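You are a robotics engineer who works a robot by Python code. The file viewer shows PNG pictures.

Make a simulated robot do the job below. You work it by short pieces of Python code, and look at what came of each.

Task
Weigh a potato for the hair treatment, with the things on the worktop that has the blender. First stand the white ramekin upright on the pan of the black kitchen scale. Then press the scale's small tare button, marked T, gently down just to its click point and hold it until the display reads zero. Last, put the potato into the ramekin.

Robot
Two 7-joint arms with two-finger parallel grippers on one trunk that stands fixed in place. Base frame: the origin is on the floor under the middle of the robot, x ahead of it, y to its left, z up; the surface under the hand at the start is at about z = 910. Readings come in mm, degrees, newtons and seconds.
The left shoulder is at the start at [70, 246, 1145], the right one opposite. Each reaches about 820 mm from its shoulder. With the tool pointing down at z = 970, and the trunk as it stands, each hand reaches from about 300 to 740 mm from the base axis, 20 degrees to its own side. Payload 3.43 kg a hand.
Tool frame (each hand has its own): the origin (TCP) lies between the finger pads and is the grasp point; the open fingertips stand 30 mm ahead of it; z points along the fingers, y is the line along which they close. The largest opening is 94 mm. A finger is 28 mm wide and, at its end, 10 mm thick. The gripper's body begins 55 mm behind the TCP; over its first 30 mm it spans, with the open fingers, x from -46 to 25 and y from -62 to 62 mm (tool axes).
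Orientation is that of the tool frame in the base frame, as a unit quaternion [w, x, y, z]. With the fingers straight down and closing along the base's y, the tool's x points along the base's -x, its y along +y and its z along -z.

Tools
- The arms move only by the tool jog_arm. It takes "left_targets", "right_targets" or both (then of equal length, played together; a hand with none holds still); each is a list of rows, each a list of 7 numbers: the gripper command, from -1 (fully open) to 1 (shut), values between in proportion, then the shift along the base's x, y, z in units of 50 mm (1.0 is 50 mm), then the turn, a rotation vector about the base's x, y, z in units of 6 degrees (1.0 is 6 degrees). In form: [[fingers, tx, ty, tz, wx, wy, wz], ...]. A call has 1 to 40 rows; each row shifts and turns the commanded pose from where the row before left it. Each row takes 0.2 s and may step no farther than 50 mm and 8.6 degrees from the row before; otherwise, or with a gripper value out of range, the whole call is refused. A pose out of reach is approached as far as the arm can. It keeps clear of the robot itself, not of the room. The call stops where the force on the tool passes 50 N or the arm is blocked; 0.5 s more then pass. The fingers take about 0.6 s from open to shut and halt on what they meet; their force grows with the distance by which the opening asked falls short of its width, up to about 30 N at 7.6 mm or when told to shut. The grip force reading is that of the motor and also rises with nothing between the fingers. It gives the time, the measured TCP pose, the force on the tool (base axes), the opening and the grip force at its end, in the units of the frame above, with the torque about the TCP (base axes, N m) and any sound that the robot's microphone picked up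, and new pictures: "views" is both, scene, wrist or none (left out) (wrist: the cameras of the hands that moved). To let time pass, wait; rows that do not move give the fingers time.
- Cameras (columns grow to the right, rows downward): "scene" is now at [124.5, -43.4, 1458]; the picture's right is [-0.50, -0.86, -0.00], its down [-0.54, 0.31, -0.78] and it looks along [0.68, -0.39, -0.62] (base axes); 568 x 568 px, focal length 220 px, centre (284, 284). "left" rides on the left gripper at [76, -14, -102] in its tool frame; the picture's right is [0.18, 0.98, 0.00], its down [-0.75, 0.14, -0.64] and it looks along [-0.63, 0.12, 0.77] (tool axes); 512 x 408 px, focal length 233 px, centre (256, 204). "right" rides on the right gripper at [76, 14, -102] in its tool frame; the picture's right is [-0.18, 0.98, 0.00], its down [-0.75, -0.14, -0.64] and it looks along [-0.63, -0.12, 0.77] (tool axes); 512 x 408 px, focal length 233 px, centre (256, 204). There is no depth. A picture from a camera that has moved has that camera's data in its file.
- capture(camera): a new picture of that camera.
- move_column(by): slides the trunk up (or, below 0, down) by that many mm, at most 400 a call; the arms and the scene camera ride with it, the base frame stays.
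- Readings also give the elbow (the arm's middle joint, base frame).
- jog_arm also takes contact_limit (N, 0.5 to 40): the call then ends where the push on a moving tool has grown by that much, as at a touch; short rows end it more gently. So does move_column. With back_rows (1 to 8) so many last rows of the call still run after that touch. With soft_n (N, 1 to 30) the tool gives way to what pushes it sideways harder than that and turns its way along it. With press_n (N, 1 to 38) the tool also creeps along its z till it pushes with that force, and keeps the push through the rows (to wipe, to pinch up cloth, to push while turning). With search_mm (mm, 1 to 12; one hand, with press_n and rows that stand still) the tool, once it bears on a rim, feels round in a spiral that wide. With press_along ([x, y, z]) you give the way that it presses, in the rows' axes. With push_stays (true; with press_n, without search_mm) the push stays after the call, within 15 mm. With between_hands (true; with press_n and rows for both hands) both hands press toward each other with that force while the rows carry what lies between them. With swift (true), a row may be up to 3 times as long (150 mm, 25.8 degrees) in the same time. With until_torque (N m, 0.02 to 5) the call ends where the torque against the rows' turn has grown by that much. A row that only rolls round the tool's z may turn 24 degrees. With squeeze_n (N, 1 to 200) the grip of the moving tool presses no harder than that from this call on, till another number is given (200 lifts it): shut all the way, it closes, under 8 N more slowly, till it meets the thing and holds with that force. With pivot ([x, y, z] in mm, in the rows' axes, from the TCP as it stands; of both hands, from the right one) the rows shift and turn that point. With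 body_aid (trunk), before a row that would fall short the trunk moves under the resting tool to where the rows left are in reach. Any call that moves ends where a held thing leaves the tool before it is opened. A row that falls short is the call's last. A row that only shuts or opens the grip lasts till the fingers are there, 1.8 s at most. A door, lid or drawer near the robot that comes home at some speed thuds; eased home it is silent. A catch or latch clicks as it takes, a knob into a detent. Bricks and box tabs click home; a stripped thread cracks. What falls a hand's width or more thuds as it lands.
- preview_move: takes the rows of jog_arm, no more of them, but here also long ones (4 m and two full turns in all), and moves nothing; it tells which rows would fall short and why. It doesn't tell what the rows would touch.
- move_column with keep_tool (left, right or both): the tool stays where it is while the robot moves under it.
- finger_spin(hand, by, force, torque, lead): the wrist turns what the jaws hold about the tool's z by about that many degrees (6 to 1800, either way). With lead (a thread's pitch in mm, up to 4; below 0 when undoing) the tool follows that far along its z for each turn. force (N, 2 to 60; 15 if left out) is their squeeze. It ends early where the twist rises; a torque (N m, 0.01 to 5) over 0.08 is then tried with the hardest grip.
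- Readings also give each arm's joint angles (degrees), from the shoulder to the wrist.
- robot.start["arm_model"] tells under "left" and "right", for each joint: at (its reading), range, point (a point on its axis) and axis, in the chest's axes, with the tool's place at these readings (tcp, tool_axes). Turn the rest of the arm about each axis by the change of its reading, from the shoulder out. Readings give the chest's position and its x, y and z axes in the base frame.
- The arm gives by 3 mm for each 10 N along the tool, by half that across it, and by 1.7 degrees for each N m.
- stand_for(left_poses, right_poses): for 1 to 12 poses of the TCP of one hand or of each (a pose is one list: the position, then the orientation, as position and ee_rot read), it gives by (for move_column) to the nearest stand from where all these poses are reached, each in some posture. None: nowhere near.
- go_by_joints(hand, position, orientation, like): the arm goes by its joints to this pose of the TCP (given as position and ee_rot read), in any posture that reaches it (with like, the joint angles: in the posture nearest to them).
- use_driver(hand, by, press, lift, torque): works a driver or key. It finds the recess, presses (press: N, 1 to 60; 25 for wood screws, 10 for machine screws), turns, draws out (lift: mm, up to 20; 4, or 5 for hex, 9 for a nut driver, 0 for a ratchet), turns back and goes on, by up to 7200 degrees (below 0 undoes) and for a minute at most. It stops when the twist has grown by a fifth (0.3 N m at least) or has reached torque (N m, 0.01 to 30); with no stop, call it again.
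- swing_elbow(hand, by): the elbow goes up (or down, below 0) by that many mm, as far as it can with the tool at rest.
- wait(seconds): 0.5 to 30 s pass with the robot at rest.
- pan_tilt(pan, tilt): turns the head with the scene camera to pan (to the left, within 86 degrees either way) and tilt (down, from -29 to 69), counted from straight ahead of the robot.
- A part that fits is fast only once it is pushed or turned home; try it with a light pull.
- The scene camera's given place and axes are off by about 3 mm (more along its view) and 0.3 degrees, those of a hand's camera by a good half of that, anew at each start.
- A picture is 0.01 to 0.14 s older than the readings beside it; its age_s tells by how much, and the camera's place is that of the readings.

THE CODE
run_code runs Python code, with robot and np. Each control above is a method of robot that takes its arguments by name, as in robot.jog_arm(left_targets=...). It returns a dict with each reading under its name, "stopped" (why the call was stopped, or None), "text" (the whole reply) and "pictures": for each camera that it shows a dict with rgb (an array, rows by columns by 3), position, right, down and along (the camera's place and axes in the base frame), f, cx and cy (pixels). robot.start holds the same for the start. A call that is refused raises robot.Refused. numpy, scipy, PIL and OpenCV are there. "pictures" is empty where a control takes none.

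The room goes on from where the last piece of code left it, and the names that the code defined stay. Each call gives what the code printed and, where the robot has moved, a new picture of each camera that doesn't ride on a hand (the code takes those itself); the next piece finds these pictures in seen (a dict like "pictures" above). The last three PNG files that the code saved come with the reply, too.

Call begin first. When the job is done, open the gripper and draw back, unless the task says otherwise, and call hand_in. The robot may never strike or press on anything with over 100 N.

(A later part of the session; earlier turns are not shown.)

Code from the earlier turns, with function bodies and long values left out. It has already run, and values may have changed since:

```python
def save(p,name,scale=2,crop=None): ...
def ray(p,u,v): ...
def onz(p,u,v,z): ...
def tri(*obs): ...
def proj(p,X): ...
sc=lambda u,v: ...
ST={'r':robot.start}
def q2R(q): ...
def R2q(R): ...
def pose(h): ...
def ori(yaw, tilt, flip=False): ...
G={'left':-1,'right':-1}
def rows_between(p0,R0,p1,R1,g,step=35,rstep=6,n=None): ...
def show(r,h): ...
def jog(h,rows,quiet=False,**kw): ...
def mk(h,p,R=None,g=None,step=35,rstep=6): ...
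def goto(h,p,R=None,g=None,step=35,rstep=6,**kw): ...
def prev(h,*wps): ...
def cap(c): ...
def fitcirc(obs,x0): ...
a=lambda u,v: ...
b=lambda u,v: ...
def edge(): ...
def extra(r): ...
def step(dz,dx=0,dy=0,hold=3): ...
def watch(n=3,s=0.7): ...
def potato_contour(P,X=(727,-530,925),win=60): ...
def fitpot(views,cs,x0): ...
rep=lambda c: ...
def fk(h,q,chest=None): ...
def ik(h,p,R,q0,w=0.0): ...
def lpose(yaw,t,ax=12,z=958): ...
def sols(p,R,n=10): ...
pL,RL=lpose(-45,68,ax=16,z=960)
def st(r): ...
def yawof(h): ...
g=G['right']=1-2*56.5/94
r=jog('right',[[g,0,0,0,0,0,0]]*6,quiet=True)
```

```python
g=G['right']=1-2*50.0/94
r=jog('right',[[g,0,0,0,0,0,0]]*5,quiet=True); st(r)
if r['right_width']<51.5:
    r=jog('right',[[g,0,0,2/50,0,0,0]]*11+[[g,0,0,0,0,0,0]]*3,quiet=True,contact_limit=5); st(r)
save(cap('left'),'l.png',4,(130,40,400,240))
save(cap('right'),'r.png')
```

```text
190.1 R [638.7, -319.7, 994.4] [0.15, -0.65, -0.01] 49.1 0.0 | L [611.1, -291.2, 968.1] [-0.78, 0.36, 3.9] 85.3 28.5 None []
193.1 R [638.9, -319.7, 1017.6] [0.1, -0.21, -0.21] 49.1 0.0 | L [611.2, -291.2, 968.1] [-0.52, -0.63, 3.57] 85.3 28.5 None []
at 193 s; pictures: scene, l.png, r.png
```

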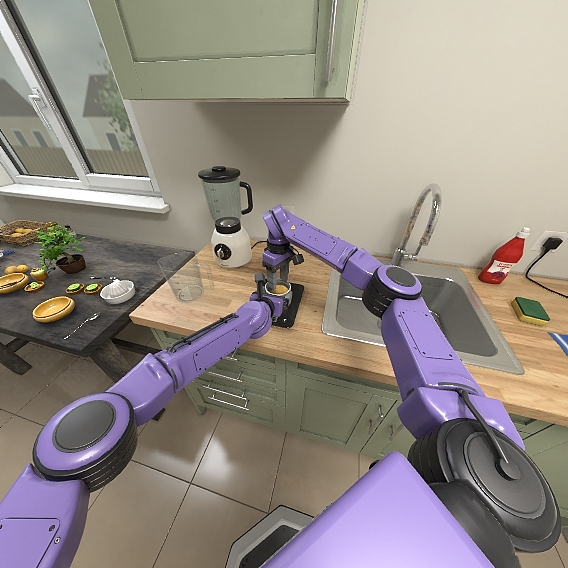

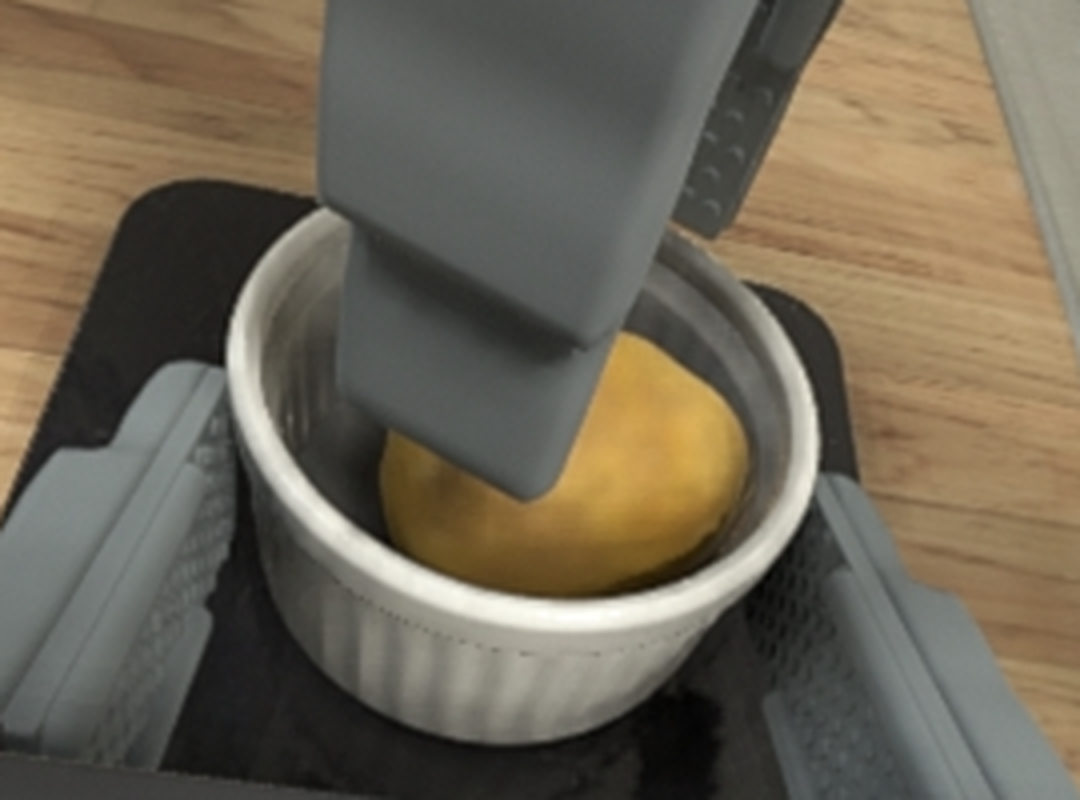

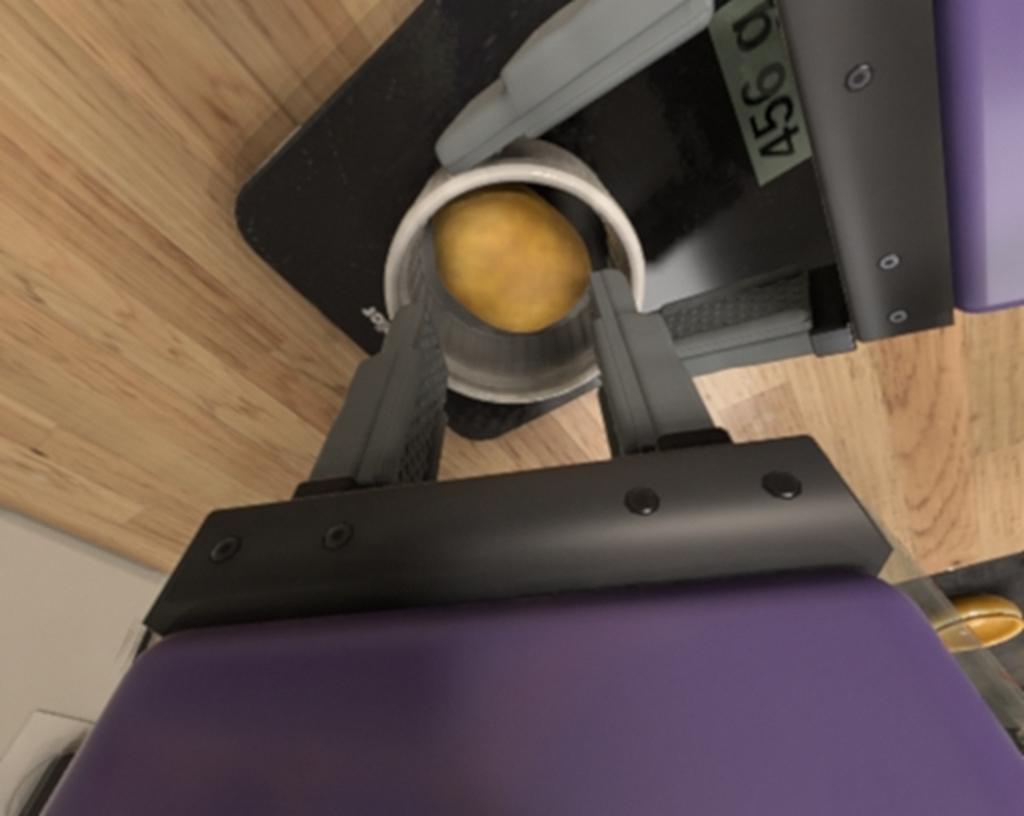

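```python
r=goto('right',[635,-350,1045],ori(15,6),step=8,rstep=2,quiet=True); st(r)
r=goto('right',[560,-430,1130],ori(10,12),g=-1,step=20,rstep=3,quiet=True); st(r)
r=jog('left',[[1,0,0,0.7/50,0,0,0]]*2+[[1,0,0,0,0,0,0]]*3,quiet=True); st(r)
G['left']=-1
r=jog('left',[[g,0,0,0,0,0,0] for g in (-0.75,-0.85,-0.93,-1,-1,-1)],quiet=True); st(r)
p,_=pose('left')
r=goto('left',p+[-22,22,10],RL,step=4,contact_limit=3,quiet=True); st(r)
r=goto('left',[552,-228,1020],RL,step=12,quiet=True); st(r)
r=robot.wait(seconds=2); ST['r']=r
save(cap('left'),'l.png')
```

```text
194.9 R [633.9, -349.4, 1044.6] None 49.1 0.1 | L [611.2, -291.2, 968.1] None 85.3 28.6 None []
196.9 R [561.3, -430.4, 1132.4] None 93.7 0.1 | L [611.3, -291.2, 968.1] None 85.3 28.4 None []
197.9 R [560.5, -430.6, 1131.8] [0.05, 0.19, 0.27] 93.7 0.0 | L [611.1, -291.2, 968.1] [1.41, -0.18, 3.16] 85.3 28.5 None []
199.3 R [560.7, -430.9, 1131.5] [0.04, -0.13, -0.03] 93.7 0.1 | L [611.4, -292.1, 968.6] [0.3, -0.16, 0.56] 93.6 0.1 None []
201.6 R [560.6, -430.8, 1131.6] None 93.7 0.0 | L [590.8, -269.3, 978.8] None 93.6 0.0 None []
203.2 R [560.5, -430.6, 1131.7] None 93.7 0.1 | L [550.3, -228.9, 1019.9] None 93.6 0.0 None []
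at 205 s; pictures: scene, l.png
```

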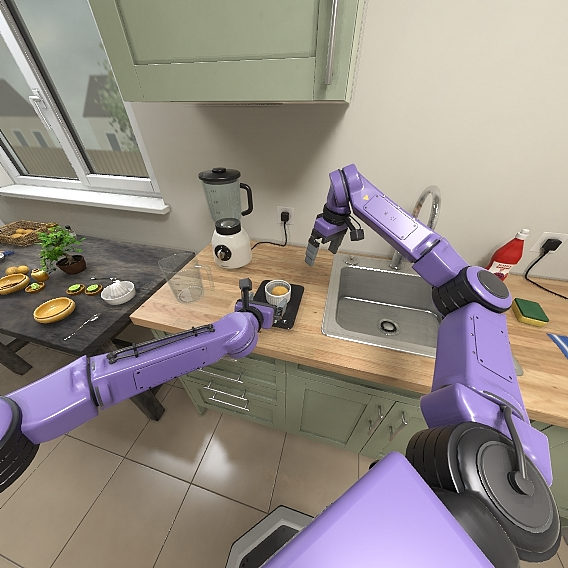

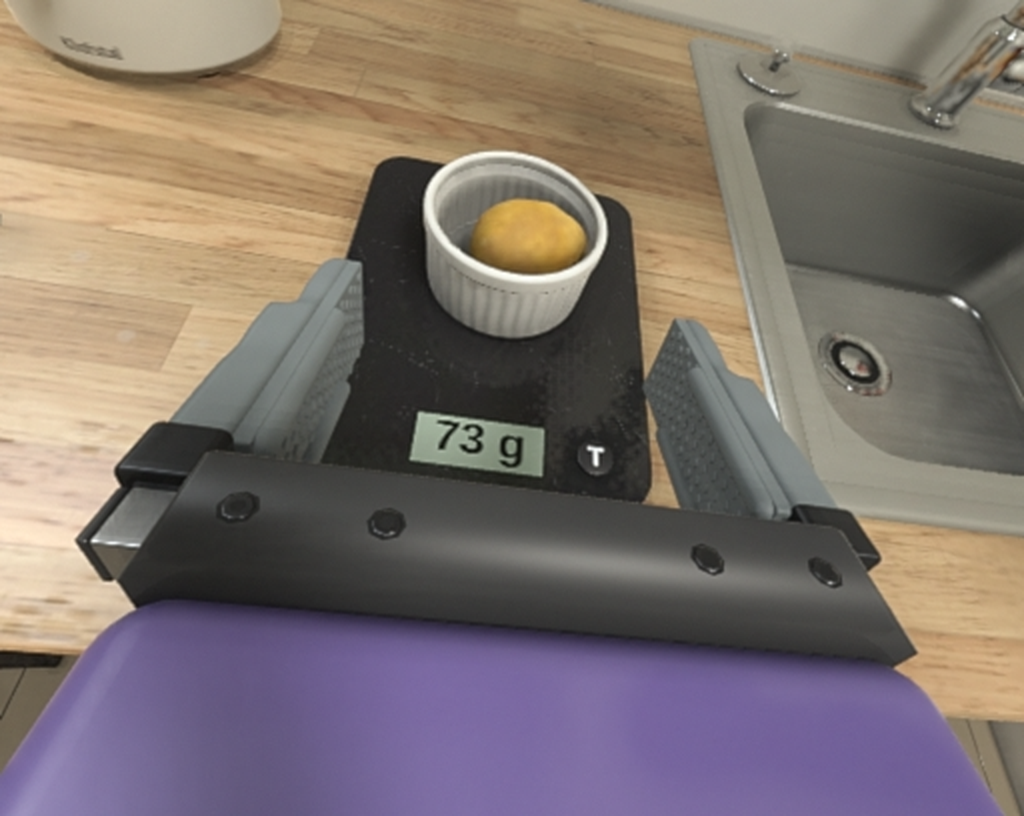

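```python
r=goto('left',[520,-110,1110],RL,step=20,quiet=True); st(r)
r=robot.wait(seconds=3); ST['r']=r; st(r)
save(cap('left'),'l.png')
save(cap('scene'),'s.png',4,(140,150,400,370))
```

```text
207.2 R [560.3, -430.4, 1131.8] None 93.7 0.1 | L [519.2, -110.4, 1110.7] None 93.6 0.0 None []
210.2 R [560.7, -430.9, 1131.5] [-0.13, 0.07, -0.05] 93.7 0.1 | L [519.2, -110.8, 1110.2] [-0.11, 0.07, -0.03] 93.6 0.1 None []
at 210 s; pictures: scene, l.png, s.png
```

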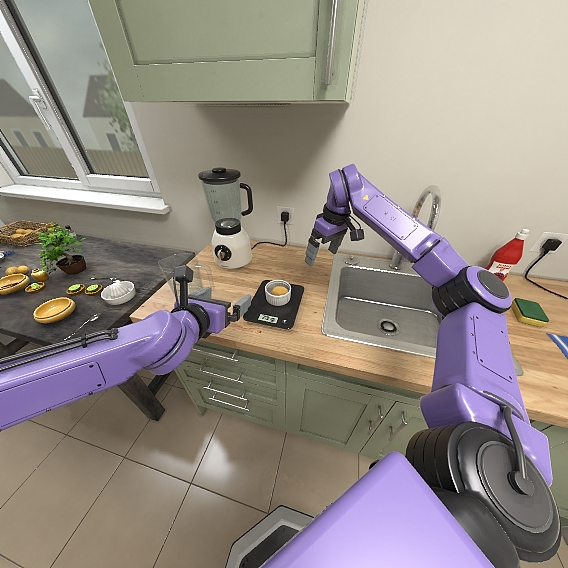

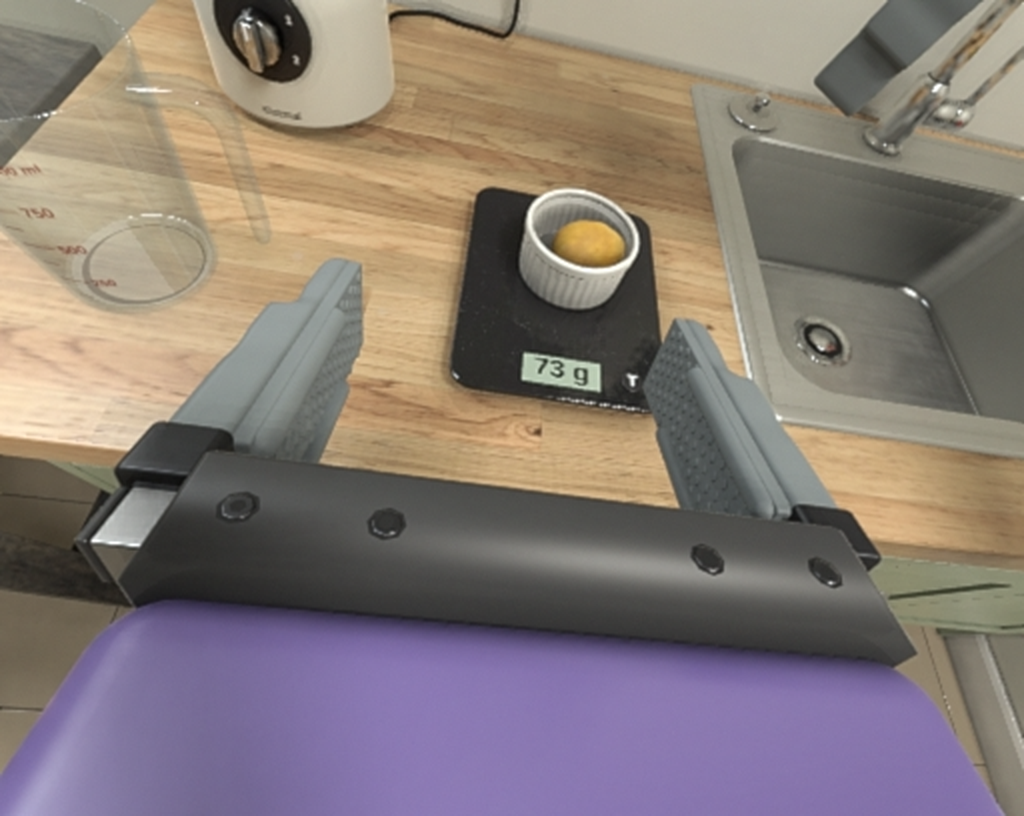

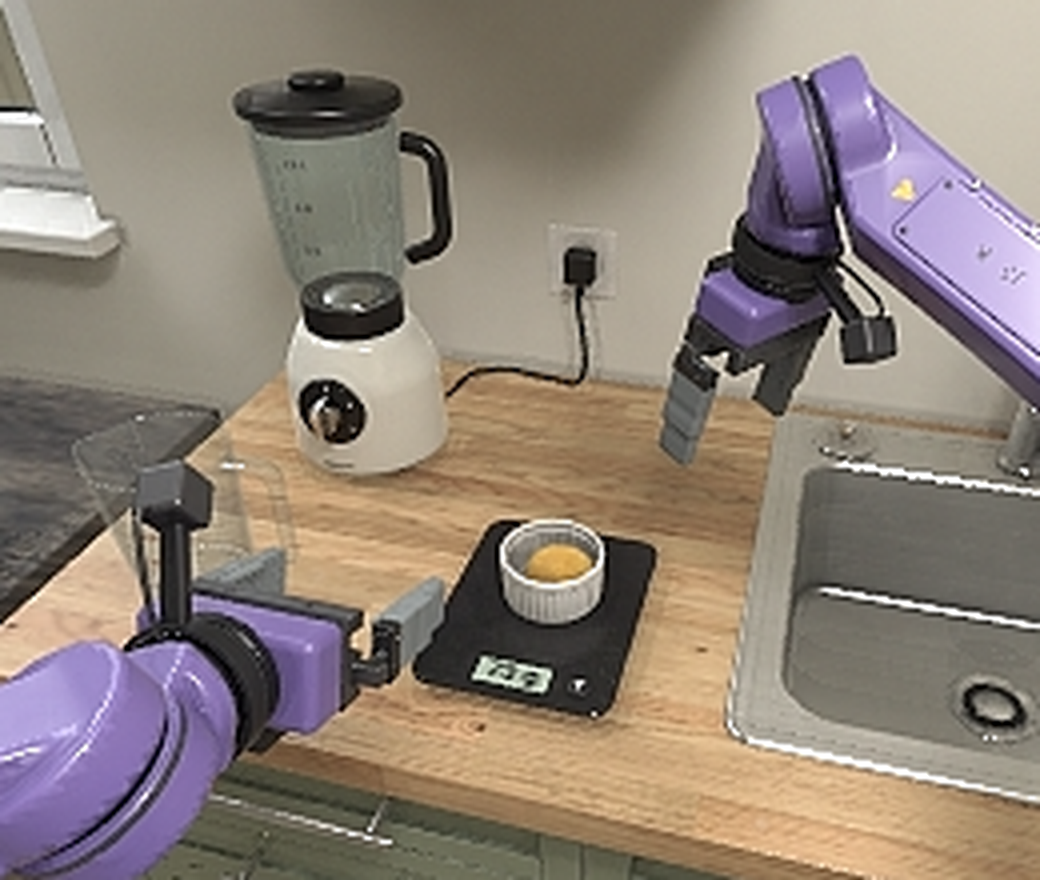

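Request:
hand_in()

```text
Handed in.
```

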